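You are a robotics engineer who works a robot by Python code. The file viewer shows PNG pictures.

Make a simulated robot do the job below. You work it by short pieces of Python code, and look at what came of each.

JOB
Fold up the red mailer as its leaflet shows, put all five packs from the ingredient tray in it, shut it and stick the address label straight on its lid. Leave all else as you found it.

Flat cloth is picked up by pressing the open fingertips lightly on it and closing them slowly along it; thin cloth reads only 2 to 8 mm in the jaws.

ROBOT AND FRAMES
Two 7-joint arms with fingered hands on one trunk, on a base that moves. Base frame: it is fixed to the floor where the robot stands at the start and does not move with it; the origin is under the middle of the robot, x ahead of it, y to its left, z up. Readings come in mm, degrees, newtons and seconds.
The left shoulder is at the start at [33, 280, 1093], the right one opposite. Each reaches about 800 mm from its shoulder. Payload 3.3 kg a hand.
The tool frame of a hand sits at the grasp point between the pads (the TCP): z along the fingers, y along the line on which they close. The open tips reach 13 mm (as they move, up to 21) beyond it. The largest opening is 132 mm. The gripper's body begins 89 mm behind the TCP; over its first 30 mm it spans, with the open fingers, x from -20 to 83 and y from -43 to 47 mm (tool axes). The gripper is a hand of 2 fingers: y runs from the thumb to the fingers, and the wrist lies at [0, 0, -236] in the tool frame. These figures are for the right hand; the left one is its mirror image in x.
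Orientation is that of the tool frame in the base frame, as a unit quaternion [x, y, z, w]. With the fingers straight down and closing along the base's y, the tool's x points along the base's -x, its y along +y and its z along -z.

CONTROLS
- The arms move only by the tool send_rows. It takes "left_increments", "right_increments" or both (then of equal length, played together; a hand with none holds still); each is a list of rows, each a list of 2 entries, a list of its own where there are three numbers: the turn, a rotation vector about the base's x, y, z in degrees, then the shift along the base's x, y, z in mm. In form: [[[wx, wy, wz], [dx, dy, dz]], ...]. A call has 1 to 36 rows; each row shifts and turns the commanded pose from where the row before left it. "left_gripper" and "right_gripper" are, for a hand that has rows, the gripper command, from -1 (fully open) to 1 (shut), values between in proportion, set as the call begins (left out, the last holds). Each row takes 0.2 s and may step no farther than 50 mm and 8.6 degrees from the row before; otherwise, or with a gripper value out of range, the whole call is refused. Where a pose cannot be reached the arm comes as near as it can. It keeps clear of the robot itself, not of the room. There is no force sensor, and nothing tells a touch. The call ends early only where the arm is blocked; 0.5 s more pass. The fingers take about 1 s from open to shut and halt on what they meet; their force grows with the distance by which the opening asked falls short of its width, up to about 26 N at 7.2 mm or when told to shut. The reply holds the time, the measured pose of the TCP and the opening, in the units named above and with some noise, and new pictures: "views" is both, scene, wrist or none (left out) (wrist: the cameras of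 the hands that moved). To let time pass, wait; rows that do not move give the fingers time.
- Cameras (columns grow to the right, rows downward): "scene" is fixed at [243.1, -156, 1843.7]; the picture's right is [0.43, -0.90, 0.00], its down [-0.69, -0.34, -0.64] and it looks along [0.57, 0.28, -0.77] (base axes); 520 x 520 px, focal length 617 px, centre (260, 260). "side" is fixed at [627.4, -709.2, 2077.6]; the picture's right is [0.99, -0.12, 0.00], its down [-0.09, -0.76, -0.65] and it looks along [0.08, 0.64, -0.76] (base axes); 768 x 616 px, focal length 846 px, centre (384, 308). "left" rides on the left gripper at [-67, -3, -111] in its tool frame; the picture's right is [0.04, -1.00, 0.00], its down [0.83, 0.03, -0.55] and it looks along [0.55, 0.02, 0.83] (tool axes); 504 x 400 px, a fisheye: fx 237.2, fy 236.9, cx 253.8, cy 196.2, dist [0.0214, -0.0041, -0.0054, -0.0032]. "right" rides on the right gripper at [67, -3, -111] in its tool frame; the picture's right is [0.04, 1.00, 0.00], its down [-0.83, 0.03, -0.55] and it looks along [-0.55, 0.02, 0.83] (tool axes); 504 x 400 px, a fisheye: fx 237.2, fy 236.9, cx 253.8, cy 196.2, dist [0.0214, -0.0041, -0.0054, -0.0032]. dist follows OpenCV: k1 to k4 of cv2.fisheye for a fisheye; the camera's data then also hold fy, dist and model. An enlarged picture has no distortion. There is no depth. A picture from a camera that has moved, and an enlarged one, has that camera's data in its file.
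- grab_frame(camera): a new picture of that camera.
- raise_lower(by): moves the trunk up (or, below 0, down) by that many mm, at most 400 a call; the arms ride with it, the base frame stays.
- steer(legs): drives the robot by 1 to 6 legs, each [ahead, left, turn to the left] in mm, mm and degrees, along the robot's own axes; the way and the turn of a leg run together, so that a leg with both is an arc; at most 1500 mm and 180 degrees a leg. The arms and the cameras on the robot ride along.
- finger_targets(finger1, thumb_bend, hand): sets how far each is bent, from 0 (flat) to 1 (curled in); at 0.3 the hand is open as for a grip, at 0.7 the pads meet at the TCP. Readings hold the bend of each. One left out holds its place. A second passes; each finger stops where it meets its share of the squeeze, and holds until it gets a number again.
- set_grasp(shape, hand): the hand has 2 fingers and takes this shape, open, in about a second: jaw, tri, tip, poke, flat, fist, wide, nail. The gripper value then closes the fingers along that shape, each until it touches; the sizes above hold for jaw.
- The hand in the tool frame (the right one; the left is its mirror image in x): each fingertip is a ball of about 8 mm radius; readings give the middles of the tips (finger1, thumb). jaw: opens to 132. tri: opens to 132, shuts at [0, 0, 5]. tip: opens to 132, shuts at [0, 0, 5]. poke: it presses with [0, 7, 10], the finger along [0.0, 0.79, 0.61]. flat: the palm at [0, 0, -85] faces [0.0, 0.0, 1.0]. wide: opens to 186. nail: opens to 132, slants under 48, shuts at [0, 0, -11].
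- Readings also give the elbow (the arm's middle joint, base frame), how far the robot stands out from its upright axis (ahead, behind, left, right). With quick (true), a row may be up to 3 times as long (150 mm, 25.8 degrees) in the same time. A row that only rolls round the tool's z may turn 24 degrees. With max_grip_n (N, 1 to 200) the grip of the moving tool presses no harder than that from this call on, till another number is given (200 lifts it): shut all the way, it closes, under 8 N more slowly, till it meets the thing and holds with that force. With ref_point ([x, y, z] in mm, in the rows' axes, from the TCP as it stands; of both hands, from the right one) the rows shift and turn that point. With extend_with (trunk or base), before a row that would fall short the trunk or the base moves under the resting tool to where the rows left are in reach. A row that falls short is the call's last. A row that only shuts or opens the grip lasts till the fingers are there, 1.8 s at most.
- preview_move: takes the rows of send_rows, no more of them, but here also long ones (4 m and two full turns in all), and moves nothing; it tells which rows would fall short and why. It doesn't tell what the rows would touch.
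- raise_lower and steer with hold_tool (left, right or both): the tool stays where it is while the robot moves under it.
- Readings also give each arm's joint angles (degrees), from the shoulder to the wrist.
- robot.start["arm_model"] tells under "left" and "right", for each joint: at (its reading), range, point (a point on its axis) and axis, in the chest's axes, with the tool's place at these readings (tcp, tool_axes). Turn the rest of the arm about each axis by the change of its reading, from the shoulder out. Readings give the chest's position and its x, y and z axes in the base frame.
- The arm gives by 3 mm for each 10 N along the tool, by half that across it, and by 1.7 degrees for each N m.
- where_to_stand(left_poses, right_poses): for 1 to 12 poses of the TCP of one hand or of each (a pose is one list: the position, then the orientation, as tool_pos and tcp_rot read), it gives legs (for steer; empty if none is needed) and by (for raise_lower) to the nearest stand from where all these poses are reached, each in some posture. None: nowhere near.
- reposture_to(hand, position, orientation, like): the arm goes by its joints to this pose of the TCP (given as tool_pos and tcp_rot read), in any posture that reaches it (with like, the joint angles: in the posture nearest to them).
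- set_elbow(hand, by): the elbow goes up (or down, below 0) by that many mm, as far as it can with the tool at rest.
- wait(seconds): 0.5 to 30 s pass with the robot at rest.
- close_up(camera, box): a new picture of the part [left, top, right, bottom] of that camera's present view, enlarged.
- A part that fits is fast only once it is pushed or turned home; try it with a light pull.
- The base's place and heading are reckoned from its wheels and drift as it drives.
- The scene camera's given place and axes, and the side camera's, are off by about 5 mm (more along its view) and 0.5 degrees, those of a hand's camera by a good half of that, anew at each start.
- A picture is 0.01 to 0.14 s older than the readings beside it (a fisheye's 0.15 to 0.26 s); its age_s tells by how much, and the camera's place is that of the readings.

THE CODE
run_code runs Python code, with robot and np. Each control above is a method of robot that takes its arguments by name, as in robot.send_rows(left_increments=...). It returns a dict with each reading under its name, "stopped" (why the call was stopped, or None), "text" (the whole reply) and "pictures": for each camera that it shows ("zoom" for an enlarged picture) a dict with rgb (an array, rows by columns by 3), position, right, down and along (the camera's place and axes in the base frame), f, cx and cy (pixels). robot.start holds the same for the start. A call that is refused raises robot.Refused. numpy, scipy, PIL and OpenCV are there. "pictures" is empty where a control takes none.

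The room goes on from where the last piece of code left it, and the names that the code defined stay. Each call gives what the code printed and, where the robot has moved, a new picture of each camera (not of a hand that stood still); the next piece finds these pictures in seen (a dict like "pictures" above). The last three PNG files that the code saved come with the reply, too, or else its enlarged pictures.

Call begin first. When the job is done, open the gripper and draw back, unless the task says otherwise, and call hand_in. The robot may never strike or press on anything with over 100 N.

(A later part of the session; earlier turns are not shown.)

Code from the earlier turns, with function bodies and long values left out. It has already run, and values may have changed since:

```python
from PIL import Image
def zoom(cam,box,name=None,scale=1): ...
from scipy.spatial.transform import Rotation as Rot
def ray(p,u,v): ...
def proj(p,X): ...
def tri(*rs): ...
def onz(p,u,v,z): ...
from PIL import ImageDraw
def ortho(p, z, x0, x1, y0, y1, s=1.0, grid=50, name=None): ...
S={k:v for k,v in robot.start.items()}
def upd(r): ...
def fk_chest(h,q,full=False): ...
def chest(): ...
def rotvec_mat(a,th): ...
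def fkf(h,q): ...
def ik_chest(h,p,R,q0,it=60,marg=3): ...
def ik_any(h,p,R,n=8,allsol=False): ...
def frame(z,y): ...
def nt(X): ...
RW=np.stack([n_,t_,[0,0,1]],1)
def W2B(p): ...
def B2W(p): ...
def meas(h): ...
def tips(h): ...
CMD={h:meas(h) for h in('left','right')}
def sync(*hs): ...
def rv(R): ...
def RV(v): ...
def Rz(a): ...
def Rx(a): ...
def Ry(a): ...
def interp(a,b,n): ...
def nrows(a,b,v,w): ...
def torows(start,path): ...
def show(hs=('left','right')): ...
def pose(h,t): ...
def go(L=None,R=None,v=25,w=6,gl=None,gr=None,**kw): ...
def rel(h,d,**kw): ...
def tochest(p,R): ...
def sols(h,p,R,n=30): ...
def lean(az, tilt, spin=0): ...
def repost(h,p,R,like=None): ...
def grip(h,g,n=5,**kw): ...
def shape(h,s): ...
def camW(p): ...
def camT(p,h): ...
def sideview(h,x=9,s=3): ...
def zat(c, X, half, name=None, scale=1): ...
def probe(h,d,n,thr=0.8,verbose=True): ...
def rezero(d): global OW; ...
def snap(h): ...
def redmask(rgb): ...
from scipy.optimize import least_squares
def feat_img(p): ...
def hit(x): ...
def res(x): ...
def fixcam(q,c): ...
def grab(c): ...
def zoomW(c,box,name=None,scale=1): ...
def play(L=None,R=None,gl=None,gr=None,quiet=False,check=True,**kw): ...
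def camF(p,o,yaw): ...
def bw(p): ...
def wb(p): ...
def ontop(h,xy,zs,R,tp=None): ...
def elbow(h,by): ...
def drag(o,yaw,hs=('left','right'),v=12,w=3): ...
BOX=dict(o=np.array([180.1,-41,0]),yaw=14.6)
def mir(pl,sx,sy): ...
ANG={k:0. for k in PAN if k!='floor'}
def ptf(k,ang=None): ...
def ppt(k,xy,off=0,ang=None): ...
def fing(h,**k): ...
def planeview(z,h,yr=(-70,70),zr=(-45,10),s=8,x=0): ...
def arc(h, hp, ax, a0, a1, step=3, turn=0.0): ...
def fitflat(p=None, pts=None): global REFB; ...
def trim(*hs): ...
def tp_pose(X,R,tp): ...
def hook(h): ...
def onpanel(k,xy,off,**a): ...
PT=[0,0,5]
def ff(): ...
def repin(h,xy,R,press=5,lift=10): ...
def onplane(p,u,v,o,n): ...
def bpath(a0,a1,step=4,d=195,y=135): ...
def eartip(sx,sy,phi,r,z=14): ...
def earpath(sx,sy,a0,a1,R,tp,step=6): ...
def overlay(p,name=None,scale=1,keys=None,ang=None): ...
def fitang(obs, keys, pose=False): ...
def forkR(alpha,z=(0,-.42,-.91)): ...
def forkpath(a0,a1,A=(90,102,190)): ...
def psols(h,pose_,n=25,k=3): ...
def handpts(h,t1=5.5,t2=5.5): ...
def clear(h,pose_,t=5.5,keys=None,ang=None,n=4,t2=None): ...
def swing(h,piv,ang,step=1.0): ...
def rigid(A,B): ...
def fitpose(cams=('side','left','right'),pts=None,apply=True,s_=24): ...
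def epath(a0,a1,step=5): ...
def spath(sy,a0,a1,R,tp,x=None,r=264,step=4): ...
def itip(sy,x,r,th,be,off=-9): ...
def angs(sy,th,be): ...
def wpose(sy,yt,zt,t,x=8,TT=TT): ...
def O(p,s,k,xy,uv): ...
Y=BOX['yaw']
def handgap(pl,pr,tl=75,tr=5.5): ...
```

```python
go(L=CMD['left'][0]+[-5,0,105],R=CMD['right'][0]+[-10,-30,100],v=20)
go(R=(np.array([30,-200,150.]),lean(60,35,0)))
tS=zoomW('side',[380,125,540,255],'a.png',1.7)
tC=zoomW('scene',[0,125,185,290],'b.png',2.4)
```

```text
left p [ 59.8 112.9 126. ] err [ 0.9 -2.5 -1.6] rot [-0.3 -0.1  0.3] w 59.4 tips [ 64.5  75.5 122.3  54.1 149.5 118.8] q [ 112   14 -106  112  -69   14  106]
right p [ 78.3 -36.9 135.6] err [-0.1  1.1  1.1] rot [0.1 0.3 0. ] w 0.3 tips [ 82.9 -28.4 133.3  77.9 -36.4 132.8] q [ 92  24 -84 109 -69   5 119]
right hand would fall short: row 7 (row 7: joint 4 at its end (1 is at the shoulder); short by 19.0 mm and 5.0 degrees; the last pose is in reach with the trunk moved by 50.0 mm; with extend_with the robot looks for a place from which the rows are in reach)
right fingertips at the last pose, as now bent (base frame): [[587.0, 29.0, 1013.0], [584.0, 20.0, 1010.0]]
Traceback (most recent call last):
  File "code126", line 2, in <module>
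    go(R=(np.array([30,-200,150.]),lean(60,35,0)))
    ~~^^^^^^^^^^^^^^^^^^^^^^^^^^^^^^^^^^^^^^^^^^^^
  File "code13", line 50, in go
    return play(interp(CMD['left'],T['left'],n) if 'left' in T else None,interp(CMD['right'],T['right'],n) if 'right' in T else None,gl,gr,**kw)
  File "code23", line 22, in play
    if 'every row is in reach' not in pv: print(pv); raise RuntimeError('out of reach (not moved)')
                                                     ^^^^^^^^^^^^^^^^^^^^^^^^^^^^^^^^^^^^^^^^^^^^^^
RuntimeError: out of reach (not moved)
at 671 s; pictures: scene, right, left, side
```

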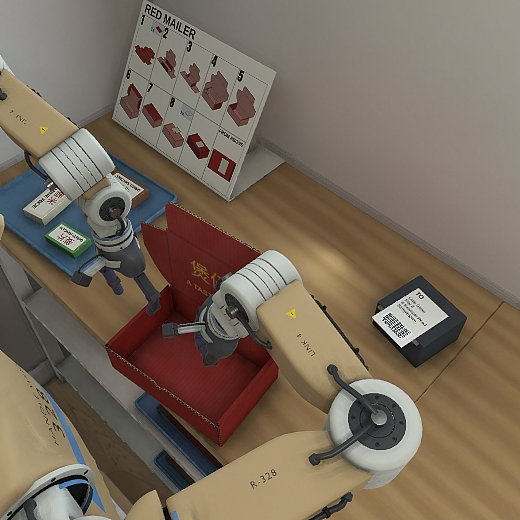

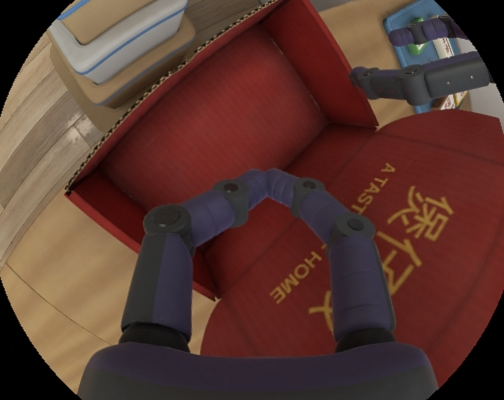

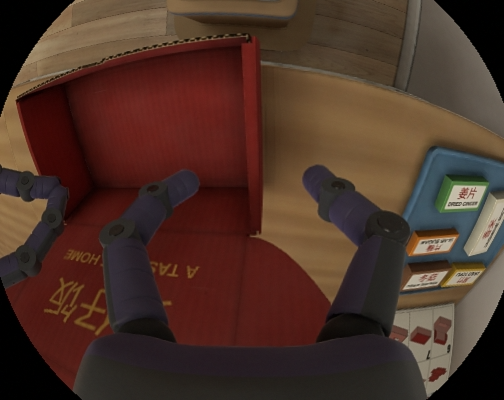

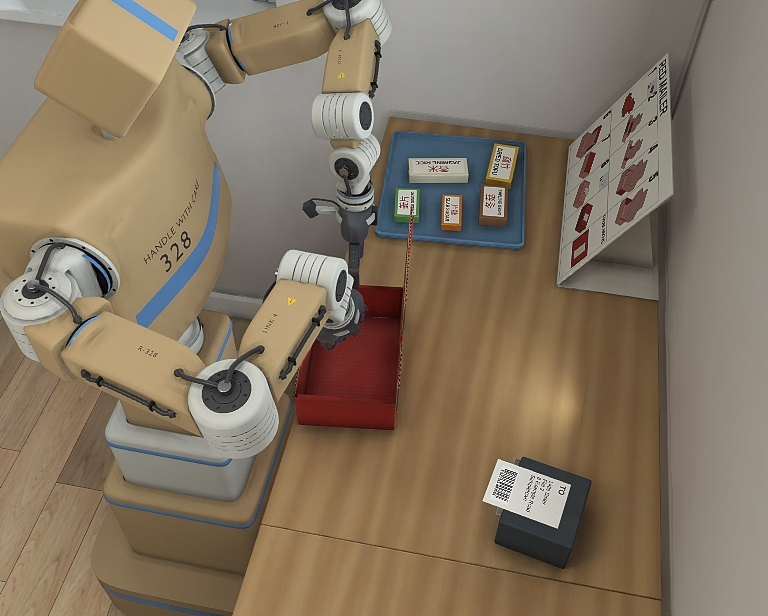

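```python
def sidepose(sy,z=50,x=0,t=8):
    R=Rz(BOX['yaw'])@(lean(90,t,0) if sy<0 else lean(-90,t,180))
    return tp_pose(bw([x,sy*121,z]),R,PT)
go(L=sidepose(1,118),R=sidepose(-1,118),gr=0.2,gl=0.2); trim('left','right')
go(L=sidepose(1,52),R=sidepose(-1,52),v=15)
play(L=[CMD['left']]*8,R=[CMD['right']]*8,gl=1,gr=1,max_grip_n=12)
print(wb(tips('left')),wb(tips('right')))
drag([100,10],0,v=5,w=1.5)
play(L=[CMD['left']]*5,R=[CMD['right']]*5,gl=0.2,gr=0.2,max_grip_n=200,quiet=True)
Y=0
go(L=CMD['left'][0]+[0,0,70],R=CMD['right'][0]+[0,0,70],v=20)
overlay(grab('left'),'a.png',2);overlay(grab('right'),'b.png',2)
```

```text
left p [ 60.4 111.  122. ] err [ 0.2 -1.9 -1. ] rot [ 0.1 -0.1  0.4] w 52.8 tips [ 65.1  76.6 122.   55.5 144.5 113.3] q [ 111   18 -105  115  -66   11  106]
right p [  93.1 -127.6  124.7] err [0.3 0.7 1.7] rot [-0.2  0.2  0.2] w 52.8 tips [  87.7  -93.7  124.1   97.3 -161.4  115.2] q [ 108   21 -103  104  -72   16   77]
left p [ 58.7 113.6  57.1] err [-1.5  0.7  0.1] rot [ 0.1 -0.4  0.2] w 52.8 tips [ 63.2  79.2  57.1  54.  147.1  48.5] q [ 102   17 -111  113  -62    1  102]
right p [  93.2 -126.9   56.4] err [ 0.4  1.4 -0.6] rot [0.1 0.2 0. ] w 52.8 tips [  87.8  -93.1   56.    97.3 -160.7   46.7] q [  99   20 -108  102  -66    6   75]
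left p [ 58.9 113.6  57.3] err [-1.3  0.7  0.3] rot [ 0.1 -0.3  0.3] w 9.4 tips [ 60.6 102.3  54.2  57.5 122.9  52.5] q [ 102   17 -110  113  -62    1  102]
right p [  93.5 -127.    56.5] err [ 0.7  1.3 -0.5] rot [0.  0.2 0. ] w 5.8 tips [  92.3 -119.4   53.1   94.5 -138.3   50.5] q [  99   20 -108  102  -66    6   75]
[[ -1.  111.1  54.2]
 [ -1.3 132.   52.5]] [[   0.7 -112.8   53.1]
 [   0.3 -131.8   50.5]]
left p [ 99.3 133.3  57.4] err [-0.7  1.6  0.4] rot [-0.   0.1  0.2] w 9.5 tips [ 99.4 121.8  54.4  99.1 142.7  52.5] q [ 102   19 -113  102  -61    8   83]
right p [ 100.7 -110.3   57.2] err [0.7 1.4 0.2] rot [ 0.1  0.  -0.1] w 5.7 tips [ 100.6 -101.    53.7  100.2 -121.6   51.1] q [  98   17 -106  100  -67    5   83]
left p [100.  133.2 128.8] err [0.  1.5 1.8] rot [0.1 0.  0.3] w 53.4 tips [100.5  98.6 128.4  99.4 167.2 119.6] q [ 111   20 -107  105  -68   17   86]
right p [ 102.1 -111.3  129. ] err [2.1 0.4 2. ] rot [ 0.4  0.1 -0.1] w 52.7 tips [ 102.7  -77.1  129.3  101.3 -145.6  119.5] q [ 110   18 -105  103  -69   16   87]
at 683 s; pictures: scene, right, left, side, a.png, b.png
```

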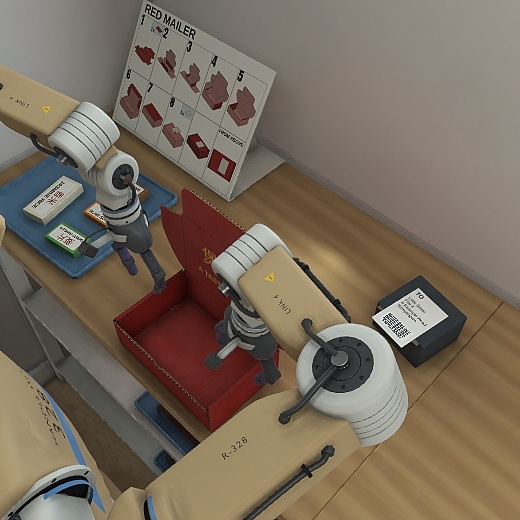

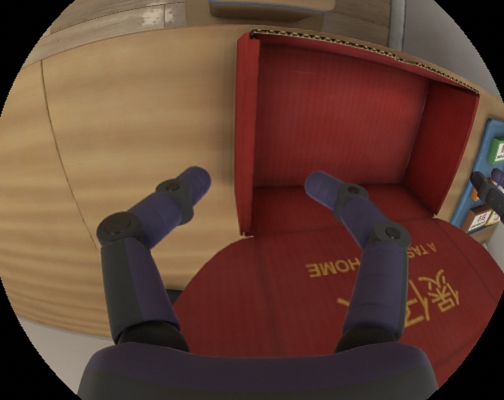

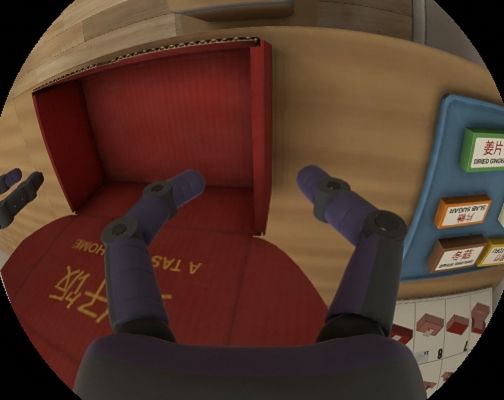

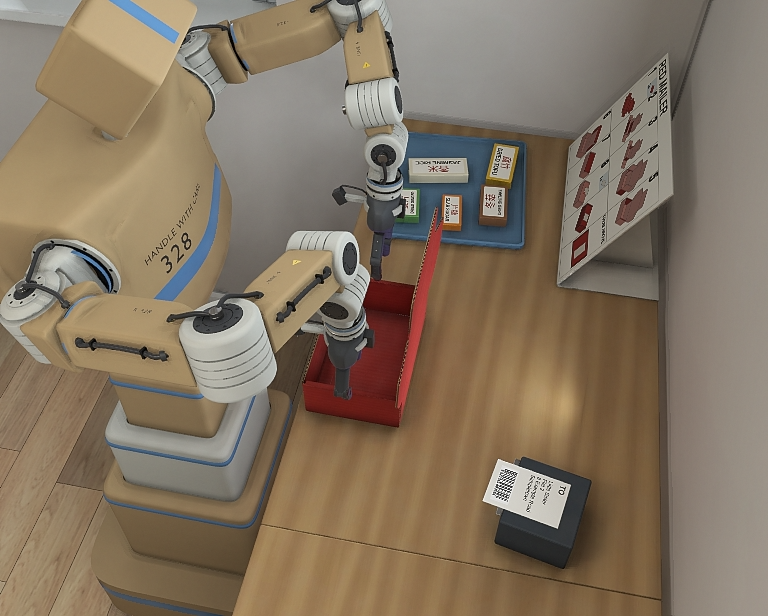

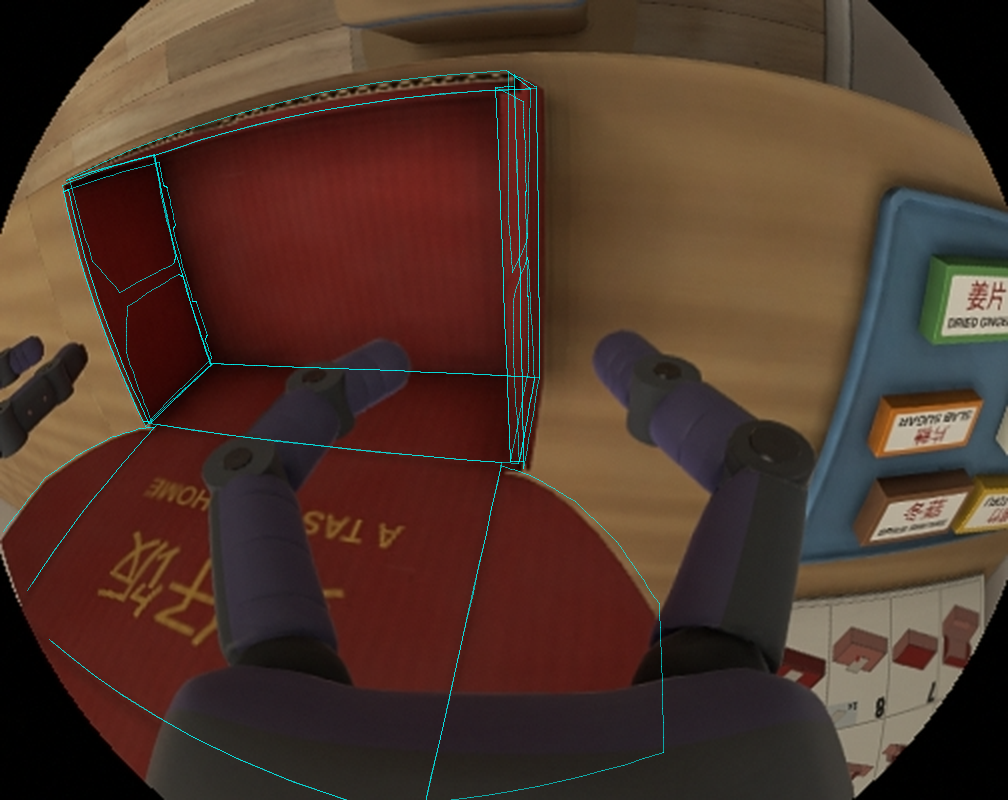

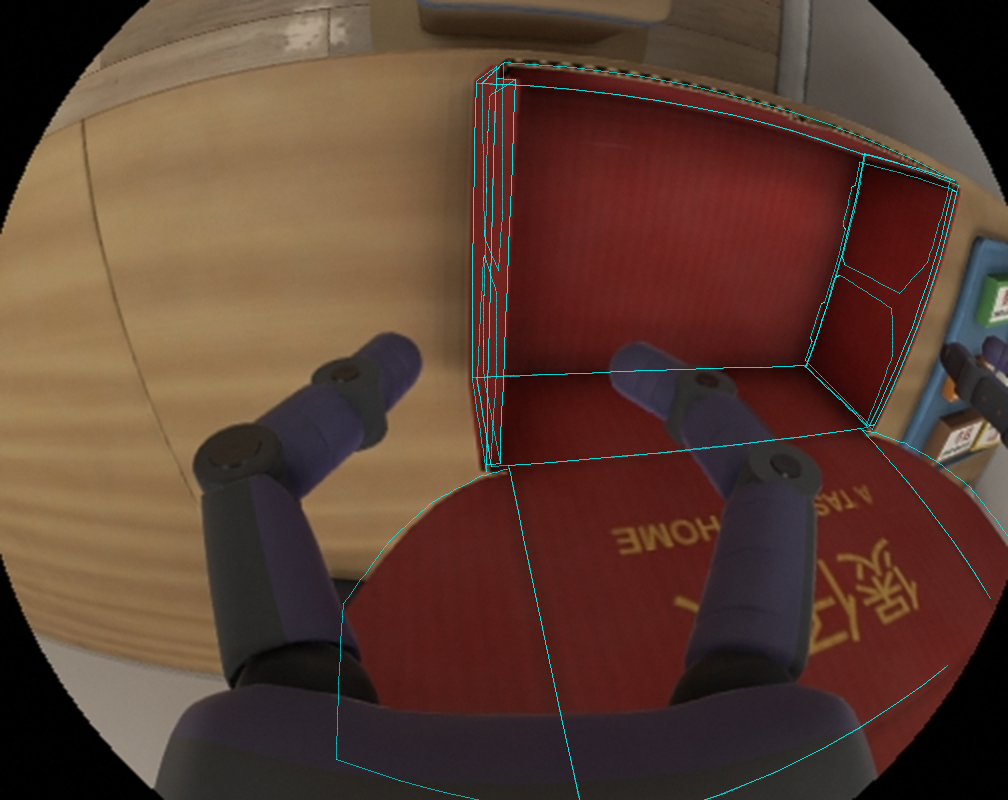

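```python
BOX['o']=np.array([100.5,11,0.])
go(R=(np.array([100,-200,135.]),lean(90,12,0)))
go(L=(np.array([90,250,150.]),lean(-30,10,180)))
go(L=(np.array([130,430,190.]),lean(0,10,180)),gl=-1)
tS=zoomW('side',[380,125,540,255],'a.png',1.7)
tL=grab('left'); Image.fromarray(tL['rgb']).resize((1008,800),Image.LANCZOS).save('b.png')
tC=zoomW('scene',[0,125,185,290],'c.png',2.2)
```

```text
right p [  99.1 -199.3  134.1] err [-0.9  0.7 -0.9] rot [ 0.1  0.1 -0.2] w 52.7 tips [  99.8 -165.2  136.6   98.3 -232.9  122.4] q [ 111   37 -106  110  -69   17   75]
left p [ 87.6 252.1 152. ] err [-2.4  2.1  2. ] rot [-0.3 -0.1  0.2] w 53.4 tips [ 88.5 217.6 150.1  88.  286.5 144.4] q [ 119   43 -109  124  -72    9   81]
left p [130.5 429.2 190. ] err [ 0.5 -0.8  0. ] rot [ 0.1 -0.1  0.1] w 130.4 tips [131.4 355.  184.5 131.2 503.3 186.1] q [ 136   56 -129  102  -77   16   41]
at 689 s; pictures: scene, right, left, side, a.png, b.png, c.png
```

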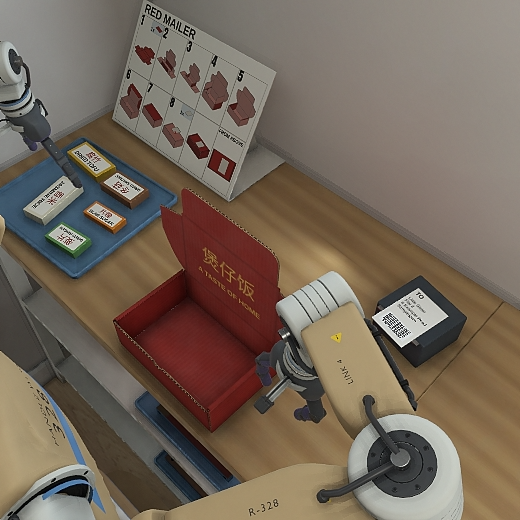

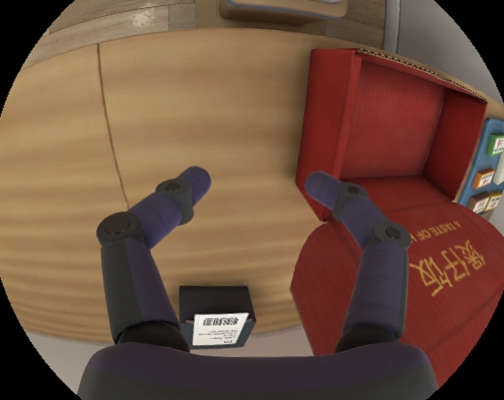

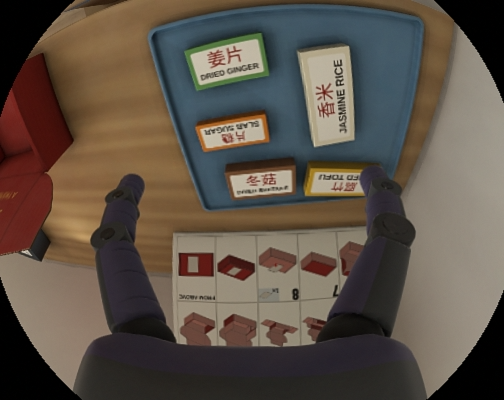

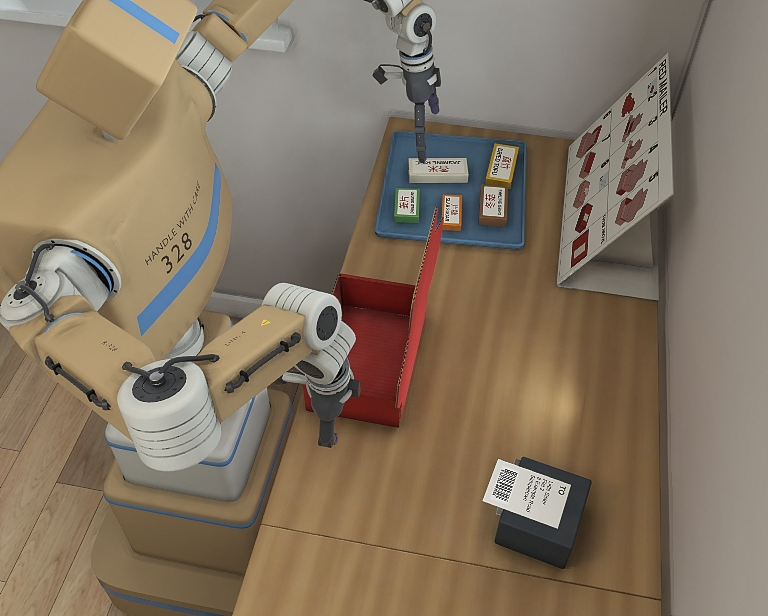

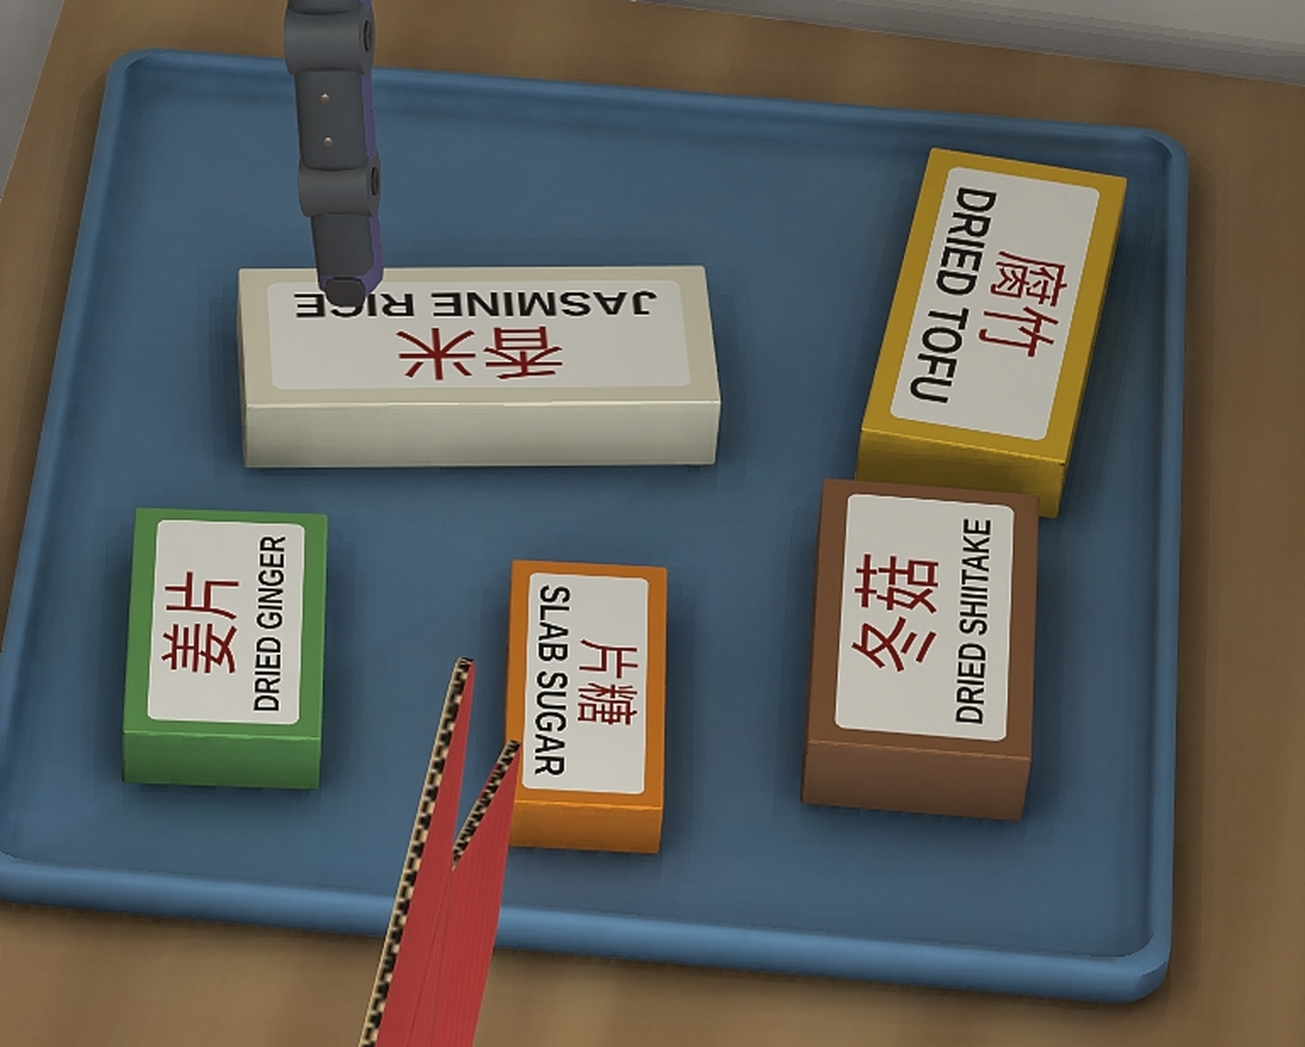

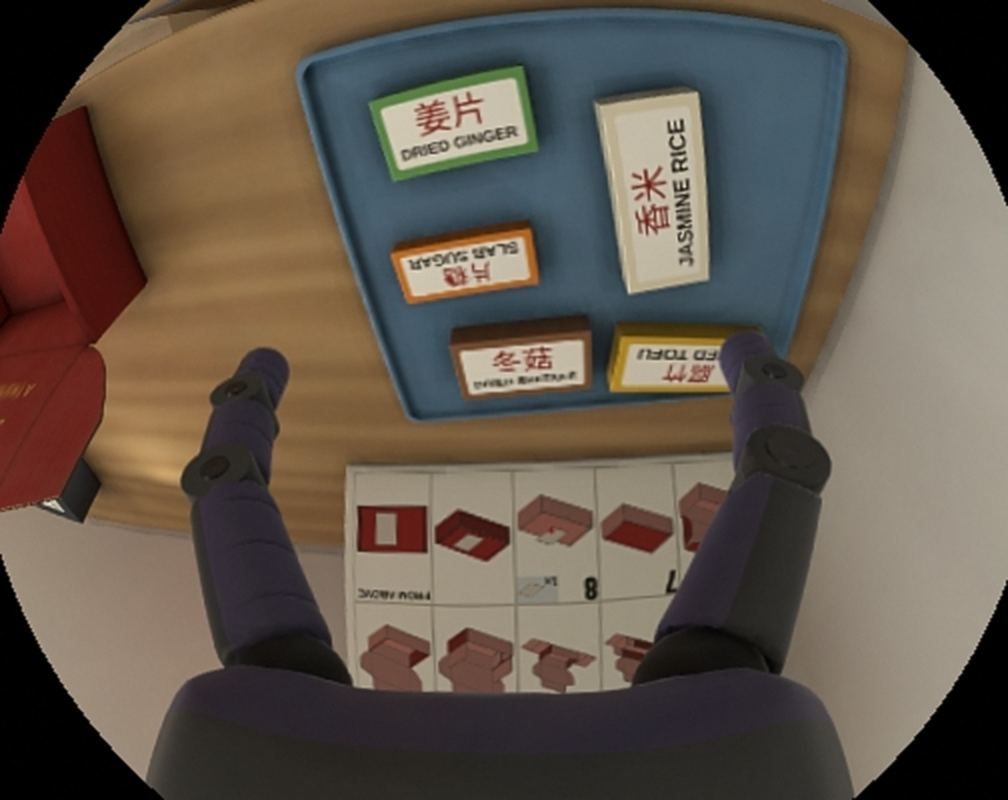

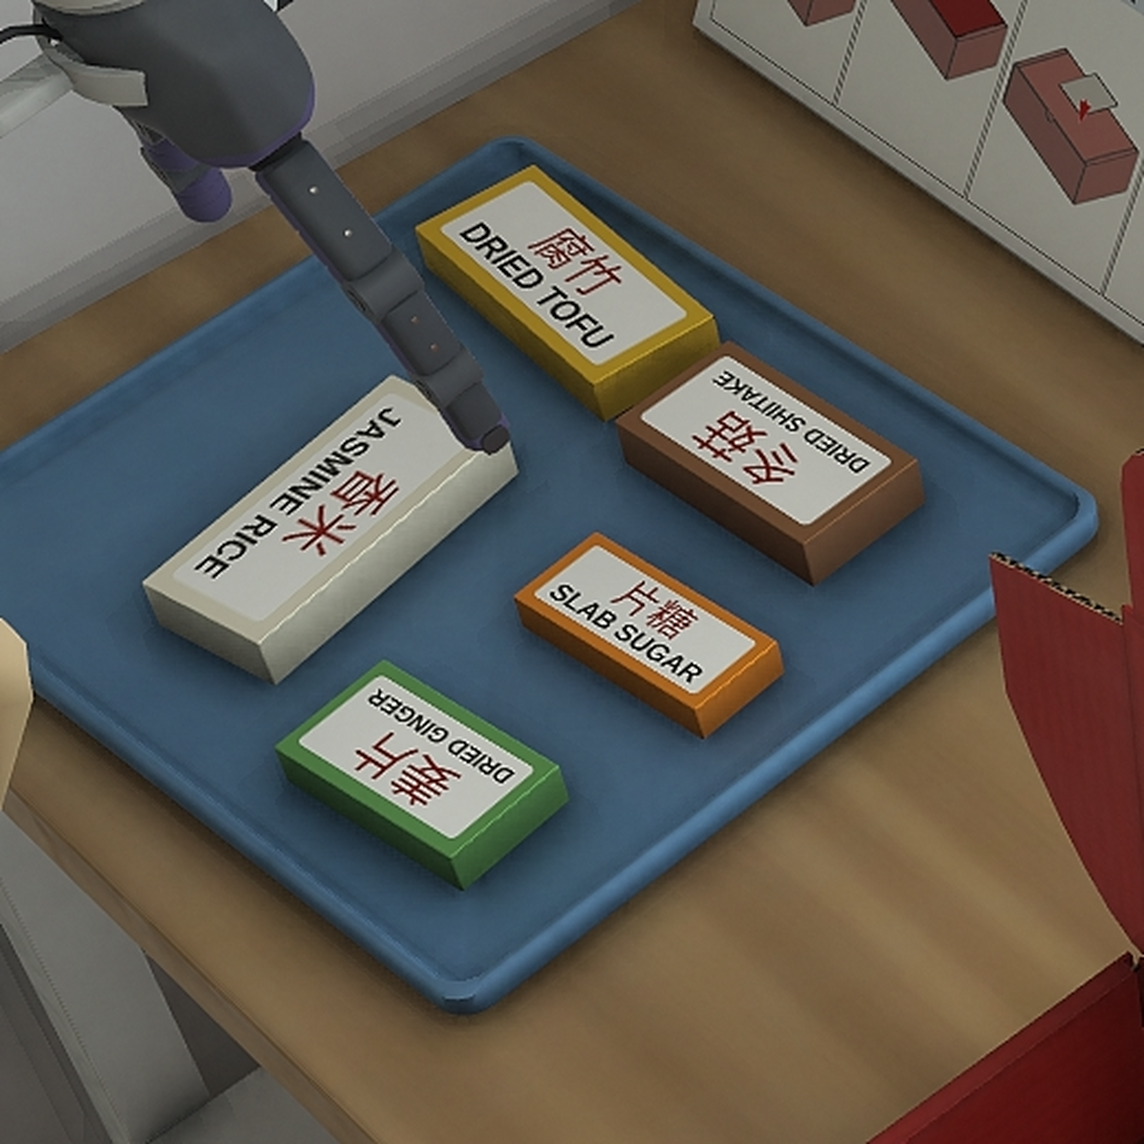

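```python
OBS={
'ginger':{'S':{'-+t':(136,508),'++t':(328,514),'+-t':(321,737),'--t':(123,731),'--b':(124,783),'+-b':(319,789)},'C':{'-+t':(276,746),'++t':(384,659),'+-t':(560,768),'--t':(451,859),'--b':(462,889),'+-b':(568,798)},'L':{'--t':(369,102),'-+t':(523,66),'++t':(539,151),'+-t':(394,181)}},
'sugar':{'S':{'-+t':(513,560),'++t':(667,568),'+-t':(662,808),'+-b':(659,853)},'C':{'-+t':(514,598),'++t':(595,532),'+-t':(777,642),'--t':(696,709),'--b':(703,738),'+-b':(783,669)},'L':{'+-t':(408,304),'++t':(538,283),'-+t':(532,229),'--t':(392,255)}},
'shii':{'S':{'-+t':(824,479),'++t':(1039,493),'+-t':(1031,758),'--t':(806,742),'--b':(801,802),'+-b':(1022,819)},'C':{'-+t':(617,422),'++t':(725,341),'+-t':(918,460),'--t':(805,546),'--b':(812,584),'+-b':(925,498)},'L':{'+-t':(464,399),'++t':(592,391),'-+t':(590,331),'--t':(452,343)}},
'tofu':{'S':{'-+t':(932,148),'++t':(1127,178),'+-t':(1065,463),'--t':(862,430),'+-b':(1057,516)},'C':{'-+t':(415,229),'++t':(533,165),'+-t':(716,317),'--t':(594,385),'--b':(604,420)},'L':{'+-t':(613,392),'--t':(619,337)}},
'rice':{'S':{'-+t':(238,269),'++t':(705,266),'+-t':(720,401),'--t':(245,405),'--b':(246,467),'+-b':(715,463)},'C':{'-+t':(143,582),'++t':(394,375),'--t':(260,644),'--b':(274,684),'+-b':(518,470)},'L':{'--t':(601,104),'-+t':(699,91),'++t':(709,281),'+-t':(632,293)}}}
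PIC={'S':(tS,1.7),'C':(tC,2.2),'L':(tL,2)}
def cub(x,key):
    sx=1 if key[0]=='+' else -1; sy=1 if key[1]=='+' else -1
    return np.array([x[0],x[1],0])+Rz(x[2])@np.array([sx*x[3]/2,sy*x[4]/2,x[5] if key[2]=='t' else x[6]])
PK={}
for nm,ob in OBS.items():
    def f(x):
        out=[]
        for c,d in ob.items():
            p,s=PIC[c]
            for k,uv in d.items():
                o,dd=ray(p,uv[0]/s,uv[1]/s); out+=list(np.cross(cub(x,k)-o,dd))
        return np.array(out)
    s=least_squares(f,[200,450,0,50,90,30,3]); PK[nm]=s.x
    print(nm,s.x.round(1),'rms',np.sqrt((s.fun**2).mean()*3).round(2))
```

```text
ginger [ 95.1 406.2   8.8  49.3  84.   23.8   7. ] rms 0.44
sugar [188.1 404.9   7.8  39.1  88.8  21.6   7.1] rms 0.54
shii [269.3 440.5   5.   55.5  98.7  27.    7.1] rms 0.97
tofu [273.1 568.5  -1.8  53.4 119.1  25.2   7.4] rms 0.7
rice [140.3 525.   12.4 124.6  54.6  27.4   6.5] rms 0.61
at 689 s; pictures: none, as the robot has not moved
```

```python
print(S['trunk travel left (down, up)'],B2W(np.array(S['chest position'])),S['chest axes'],S['robot x, y, heading'],S['stands out'])
def bpose(p,R): return W2B(p).tolist()+Rot.from_matrix(RW@R).as_quat().tolist()
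def gpose(nm,axis,lam,flip=0,dz=0,side=0,off=0):
    x=PK[nm]; sp=x[2]+(0 if axis=='y' else 90)+180*flip
    az=x[2]+(0 if axis=='y' else 90)
    R=lean(az,lam,sp)
    if side: R=RV(np.array([np.sin(np.radians(az-90)),-np.cos(np.radians(az-90)),0])*side)@R
    return tp_pose(np.array([x[0],x[1],17+dz])+Rz(az)@np.array([off,0,0]),R,PT)
for nm,axis,lams in (('ginger','x',(0,15)),('sugar','x',(0,15)),('shii','x',(0,20,35)),('tofu','x',(20,35)),('rice','y',(0,15,25)),('tofu','y',(25,35)),('shii','y',(15,25))):
    for lam in lams:
        P_=gpose(nm,axis,lam)
        w=robot.where_to_stand(left_poses=[bpose(*P_)])
        s=sols('left',*P_,12)
        print(nm,axis,lam,w['text'][:150].replace('\n',' '),'|',(round(s[0][0]),s[0][1].round().tolist()) if s else None)
```

```text
[-522.0, 239.0] [-271.2    2.   377.5] [[0.951, -0.3087, -0.0189], [0.3088, 0.9511, -0.0007], [0.0182, -0.0052, 0.9998]] [354.1, 311.0, -17.8] [428.0, 294.0, 585.0, 500.0]
ginger x 0 legs: [] by: 0.0 | (14, [110.0, -8.0, 133.0, 101.0, 47.0, 12.0, 9.0])
ginger x 15 legs: [] by: 0.0 | (13, [107.0, 37.0, -134.0, 99.0, -69.0, 2.0, -23.0])
sugar x 0 legs: [] by: -100.0 | (10, [93.0, 37.0, -110.0, 59.0, -74.0, 11.0, -58.0])
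sugar x 15 legs: [] by: -100.0 | (7, [98.0, -16.0, 124.0, 70.0, 49.0, 26.0, 36.0])
shii x 0 legs: [[0.0, 0.0, -30.0]] by: 0.0 | (13, [69.0, 14.0, 6.0, 18.0, 11.0, -87.0, 159.0])
shii x 20 legs: [[0.0, 0.0, -30.0]] by: 0.0 | (16, [68.0, 7.0, -16.0, 18.0, 29.0, -85.0, 156.0])
shii x 35 legs: [[0.0, 0.0, -30.0]] by: 0.0 | (9, [71.0, 6.0, -36.0, 11.0, -12.0, -84.0, -158.0])
tofu x 20 legs: [[0.0, 75.0, 0.0], [0.0, 0.0, -30.0]] by: 0.0 | None
tofu x 35 legs: [[0.0, 0.0, -30.0]] by: -100.0 | None
rice y 0 legs: [[0.0, 75.0, 0.0]] by: 0.0 | (10, [94.0, 52.0, -112.0, 58.0, -74.0, 12.0, -160.0])
rice y 15 legs: [] by: 0.0 | (9, [-57.0, 125.0, 17.0, 92.0, -33.0, 6.0, -134.0])
rice y 25 legs: [] by: 0.0 | (16, [52.0, 76.0, -61.0, 97.0, -59.0, -21.0, -156.0])
tofu y 25 legs: [[0.0, 75.0, 0.0], [0.0, 0.0, -15.0]] by: 0.0 | (13, [80.0, 39.0, -92.0, 15.0, -56.0, 16.0, 159.0])
tofu y 35 legs: [[0.0, 75.0, 0.0]] by: -100.0 | (32, [42.0, 30.0, 34.0, 48.0, -52.0, -62.0, 97.0])
shii y 15 legs: [[0.0, 0.0, -15.0]] by: 0.0 | (23, [47.0, 14.0, 22.0, 58.0, -41.0, -92.0, 109.0])
shii y 25 legs: [] by: -100.0 | (17, [99.0, 45.0, -130.0, 74.0, -39.0, -1.0, -141.0])
at 689 s; pictures: scene, side
```

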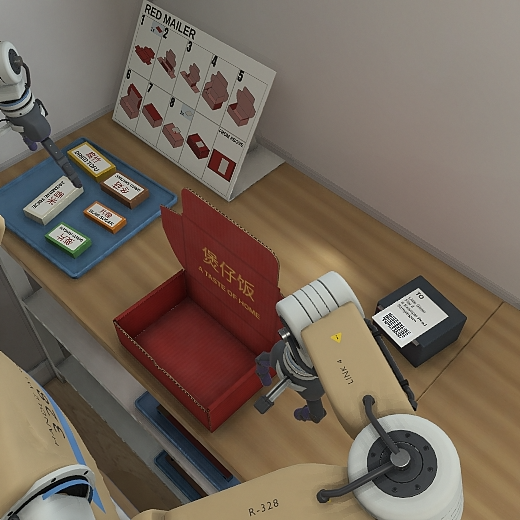

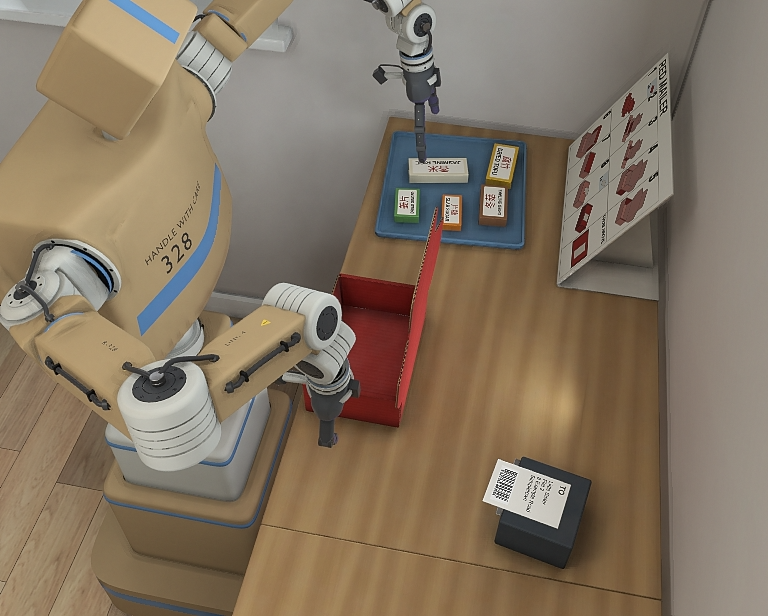

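```python
def ovpack(p,name,scale=2,nms=None):
    im=Image.fromarray(p['rgb']); im=im.resize((int(im.width*scale),int(im.height*scale)),Image.LANCZOS); d=ImageDraw.Draw(im,'RGBA')
    for nm in nms or PK:
        P3=np.array([cub(PK[nm],k) for k in('--t','-+t','++t','+-t','--t')]); P3=np.concatenate([np.linspace(P3[i],P3[i+1],10) for i in range(4)])
        d.line([tuple(u) for u in proj(p,P3)*scale],fill=(255,0,255,200),width=1)
    im.save(name)
x=PK['rice']
Rr=Rz(x[2]+90)@lean(0,12,180)
pr=tp_pose([x[0],x[1],18.5],Rr,PT)
elbow('left',-40)
go(L=(pr[0]+[0,0,110],Rr))
fing('left',finger1=0.25,thumb_bend=0.25)
go(L=(pr[0]+[0,0,42],Rr)); trim('left'); go(L=(pr[0]+[0,0,30],Rr),v=6)
print((tips('left')-[x[0],x[1],0])@Rz(x[2]))
ovpack(grab('left'),'a.png')
```

```text
left elbow [-111.  514.  476.] [ 129.   58. -118.  101.  -83.   13.   40.]
left p [141.  526.1 135. ] err [0.4 2.2 1.6] rot [-0.3  0.1  0.2] w 130.4 tips [213.1 543.3 129.5  68.4 510.9 131.2] q [ 119   45 -133   71  -82   16  122]
{'finger1': 0.25, 'thumb_bend': 0.25} [[0.0, 78.7, 3.7], [0.1, -79.9, 2.5]] [0.26, 0.23]
left p [141.9 527.4  66.2] err [1.3 3.4 0.8] rot [-0.1  0.2 -0.1] w 143.4 tips [218.6 545.   62.3  63.7 510.9  64.1] q [ 110   45 -135   71  -72   13  125]
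left p [140.8 523.   54. ] err [ 0.3 -0.9  0.6] rot [-0.2  0.1 -0.1] w 143.4 tips [217.5 540.6  50.2  62.6 506.6  51.7] q [ 109   45 -134   72  -71   12  127]
[[ 78.7  -1.3  50.2]
 [-79.9  -1.3  51.7]]
at 697 s; pictures: scene, left, side, a.png
```

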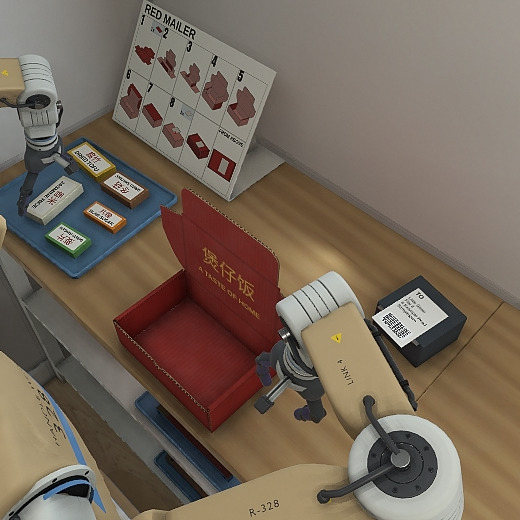

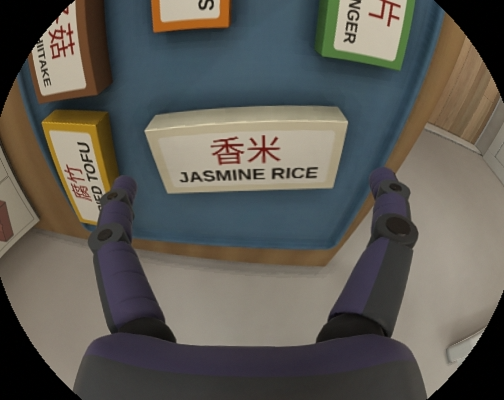

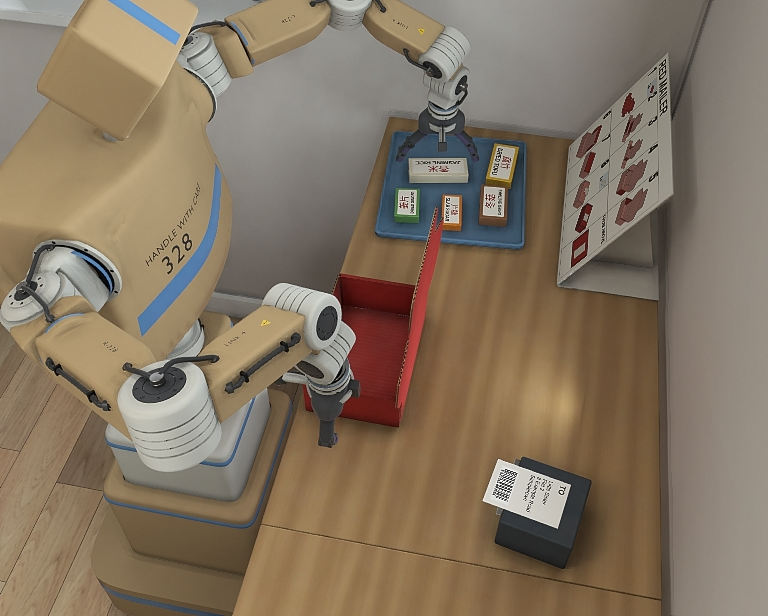

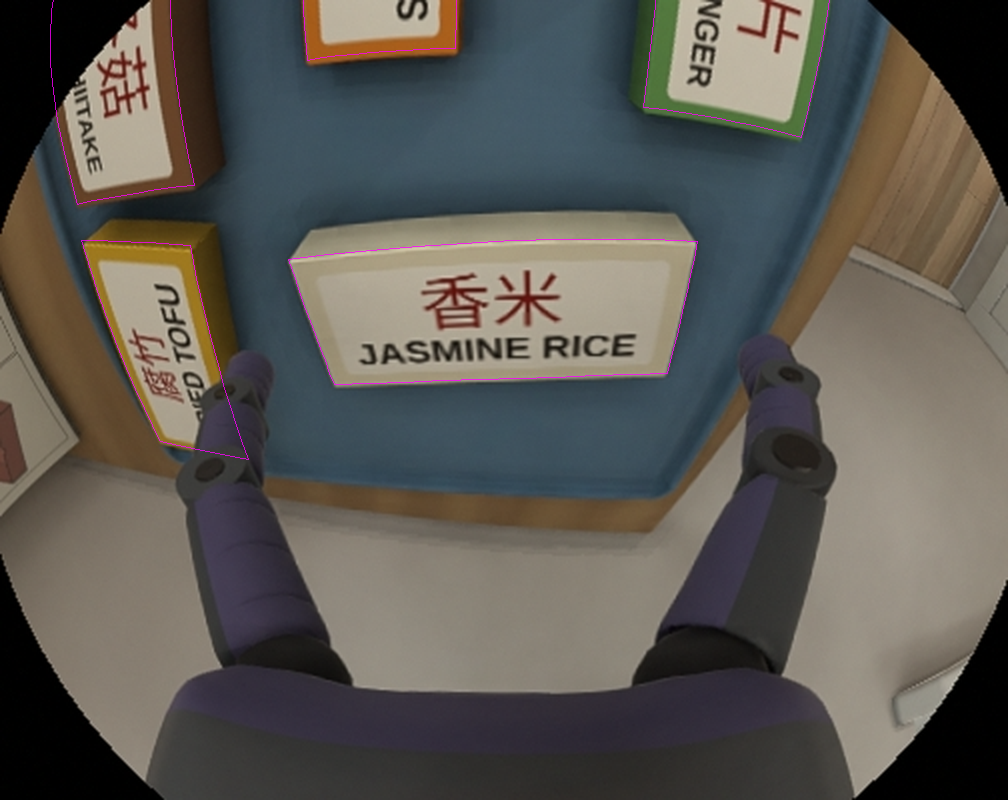

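```python
go(L=(pr[0]+[0,0,-1],Rr),v=8)
print((tips('left')-[x[0],x[1],0])@Rz(x[2]))
grip('left',1,7,max_grip_n=14)
print((tips('left')-[x[0],x[1],0])@Rz(x[2]))
def held(nm):
    p,R=meas('left'); x=PK[nm]; c=np.array([x[0],x[1],(x[5]+x[6])/2]); return R.T@(c-p),R.T@Rz(x[2])
HC,HR=held('rice'); print(HC)
go(L=CMD['left'][0]+[0,0,25],v=8,quiet=True); go(L=CMD['left'][0]+[0,0,85],v=20)
```

```text
left p [138.8 523.2  22.8] err [-1.8 -0.8  0.4] rot [-0.3  0.1 -0.1] w 143.4 tips [215.5 540.8  18.9  60.6 506.7  20.6] q [ 104   45 -133   71  -68   10  127]
[[ 76.8  -0.7  18.9]
 [-81.8  -0.7  20.6]]
left p [138.4 522.6  22.5] err [-2.1 -1.4  0.1] rot [-0.2  0.1 -0.1] w 121.1 tips [204.  538.4  16.2  70.2 509.2  18.6] q [ 104   45 -133   70  -68   10  127]
[[ 65.   -0.5  16.2]
 [-71.9  -0.4  18.6]]
[0.8 2.4 5.9]
left p [138.4 523.7 132.1] err [-2.2 -0.3 -0.3] rot [-0.2  0.1 -0.1] w 121.1 tips [203.9 539.6 125.8  70.2 510.3 128.2] q [ 118   46 -131   72  -83   14  122]
at 703 s; pictures: scene, left, side
```

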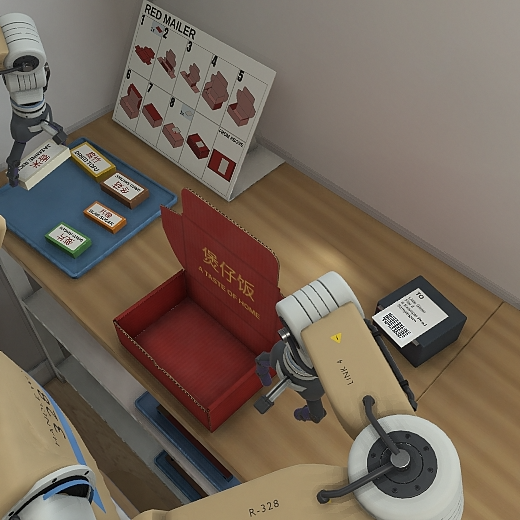

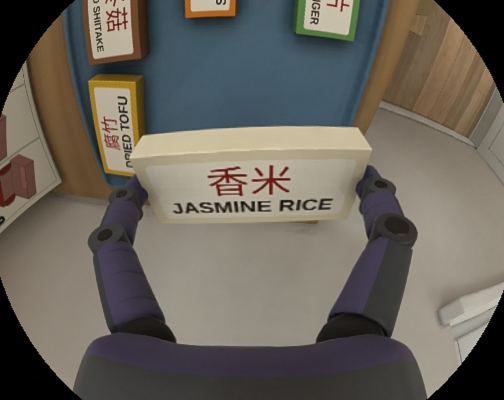

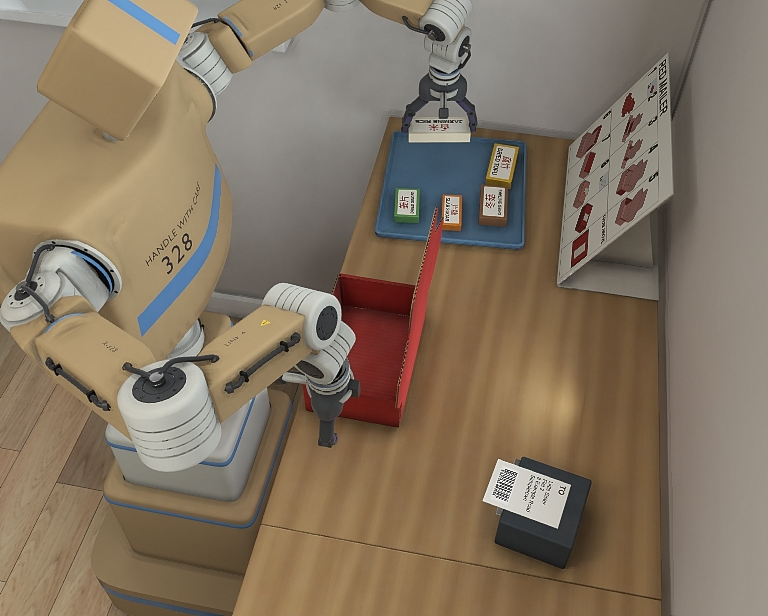

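```python
Rp=lean(0,12,180)
def ppose(xy,zc,R,HC): return (bw([xy[0],xy[1],zc])-R@HC,R)
go(L=(np.array([105,330,135.]),Rz(30)@Rp),v=25,w=6,quiet=True)
go(L=(np.array([105,200,130.]),Rp),v=25,w=6,quiet=True)
go(L=ppose((20,0),122,Rp,HC),v=25)
go(L=ppose((40,0),60,Rp,HC),v=15); trim('left')
go(L=ppose((45,0),25,Rp,HC),v=8)
print(wb(tips('left')))
overlay(grab('left'),'a.png',2,keys=['floor','B','iL','iR'])
```

```text
left p [114.4  13.5 128.7] err [-4.1  0.1  1.1] rot [-0.1  0.1  0. ] w 121.0 tips [116.  -53.9 122.7 115.9  83.  124.5] q [ 117  -11 -112   90  -65   14  101]
left p [136.   11.9  66.5] err [-2.5 -1.5  0.9] rot [0.  0.  0.2] w 121.3 tips [137.5 -55.5  61.8 137.3  79.6  59.9] q [ 108  -13 -119   82  -61    9   96]
left p [142.5  13.3  29.6] err [-1.  -0.1 -1. ] rot [-0.1  0.1  0. ] w 121.3 tips [143.8 -54.1  25.1 143.9  81.   22.9] q [ 103  -14 -120   78  -60    6   93]
[[ 43.3 -65.1  25.1]
 [ 43.4  70.   22.9]]
at 714 s; pictures: scene, left, side, a.png
```

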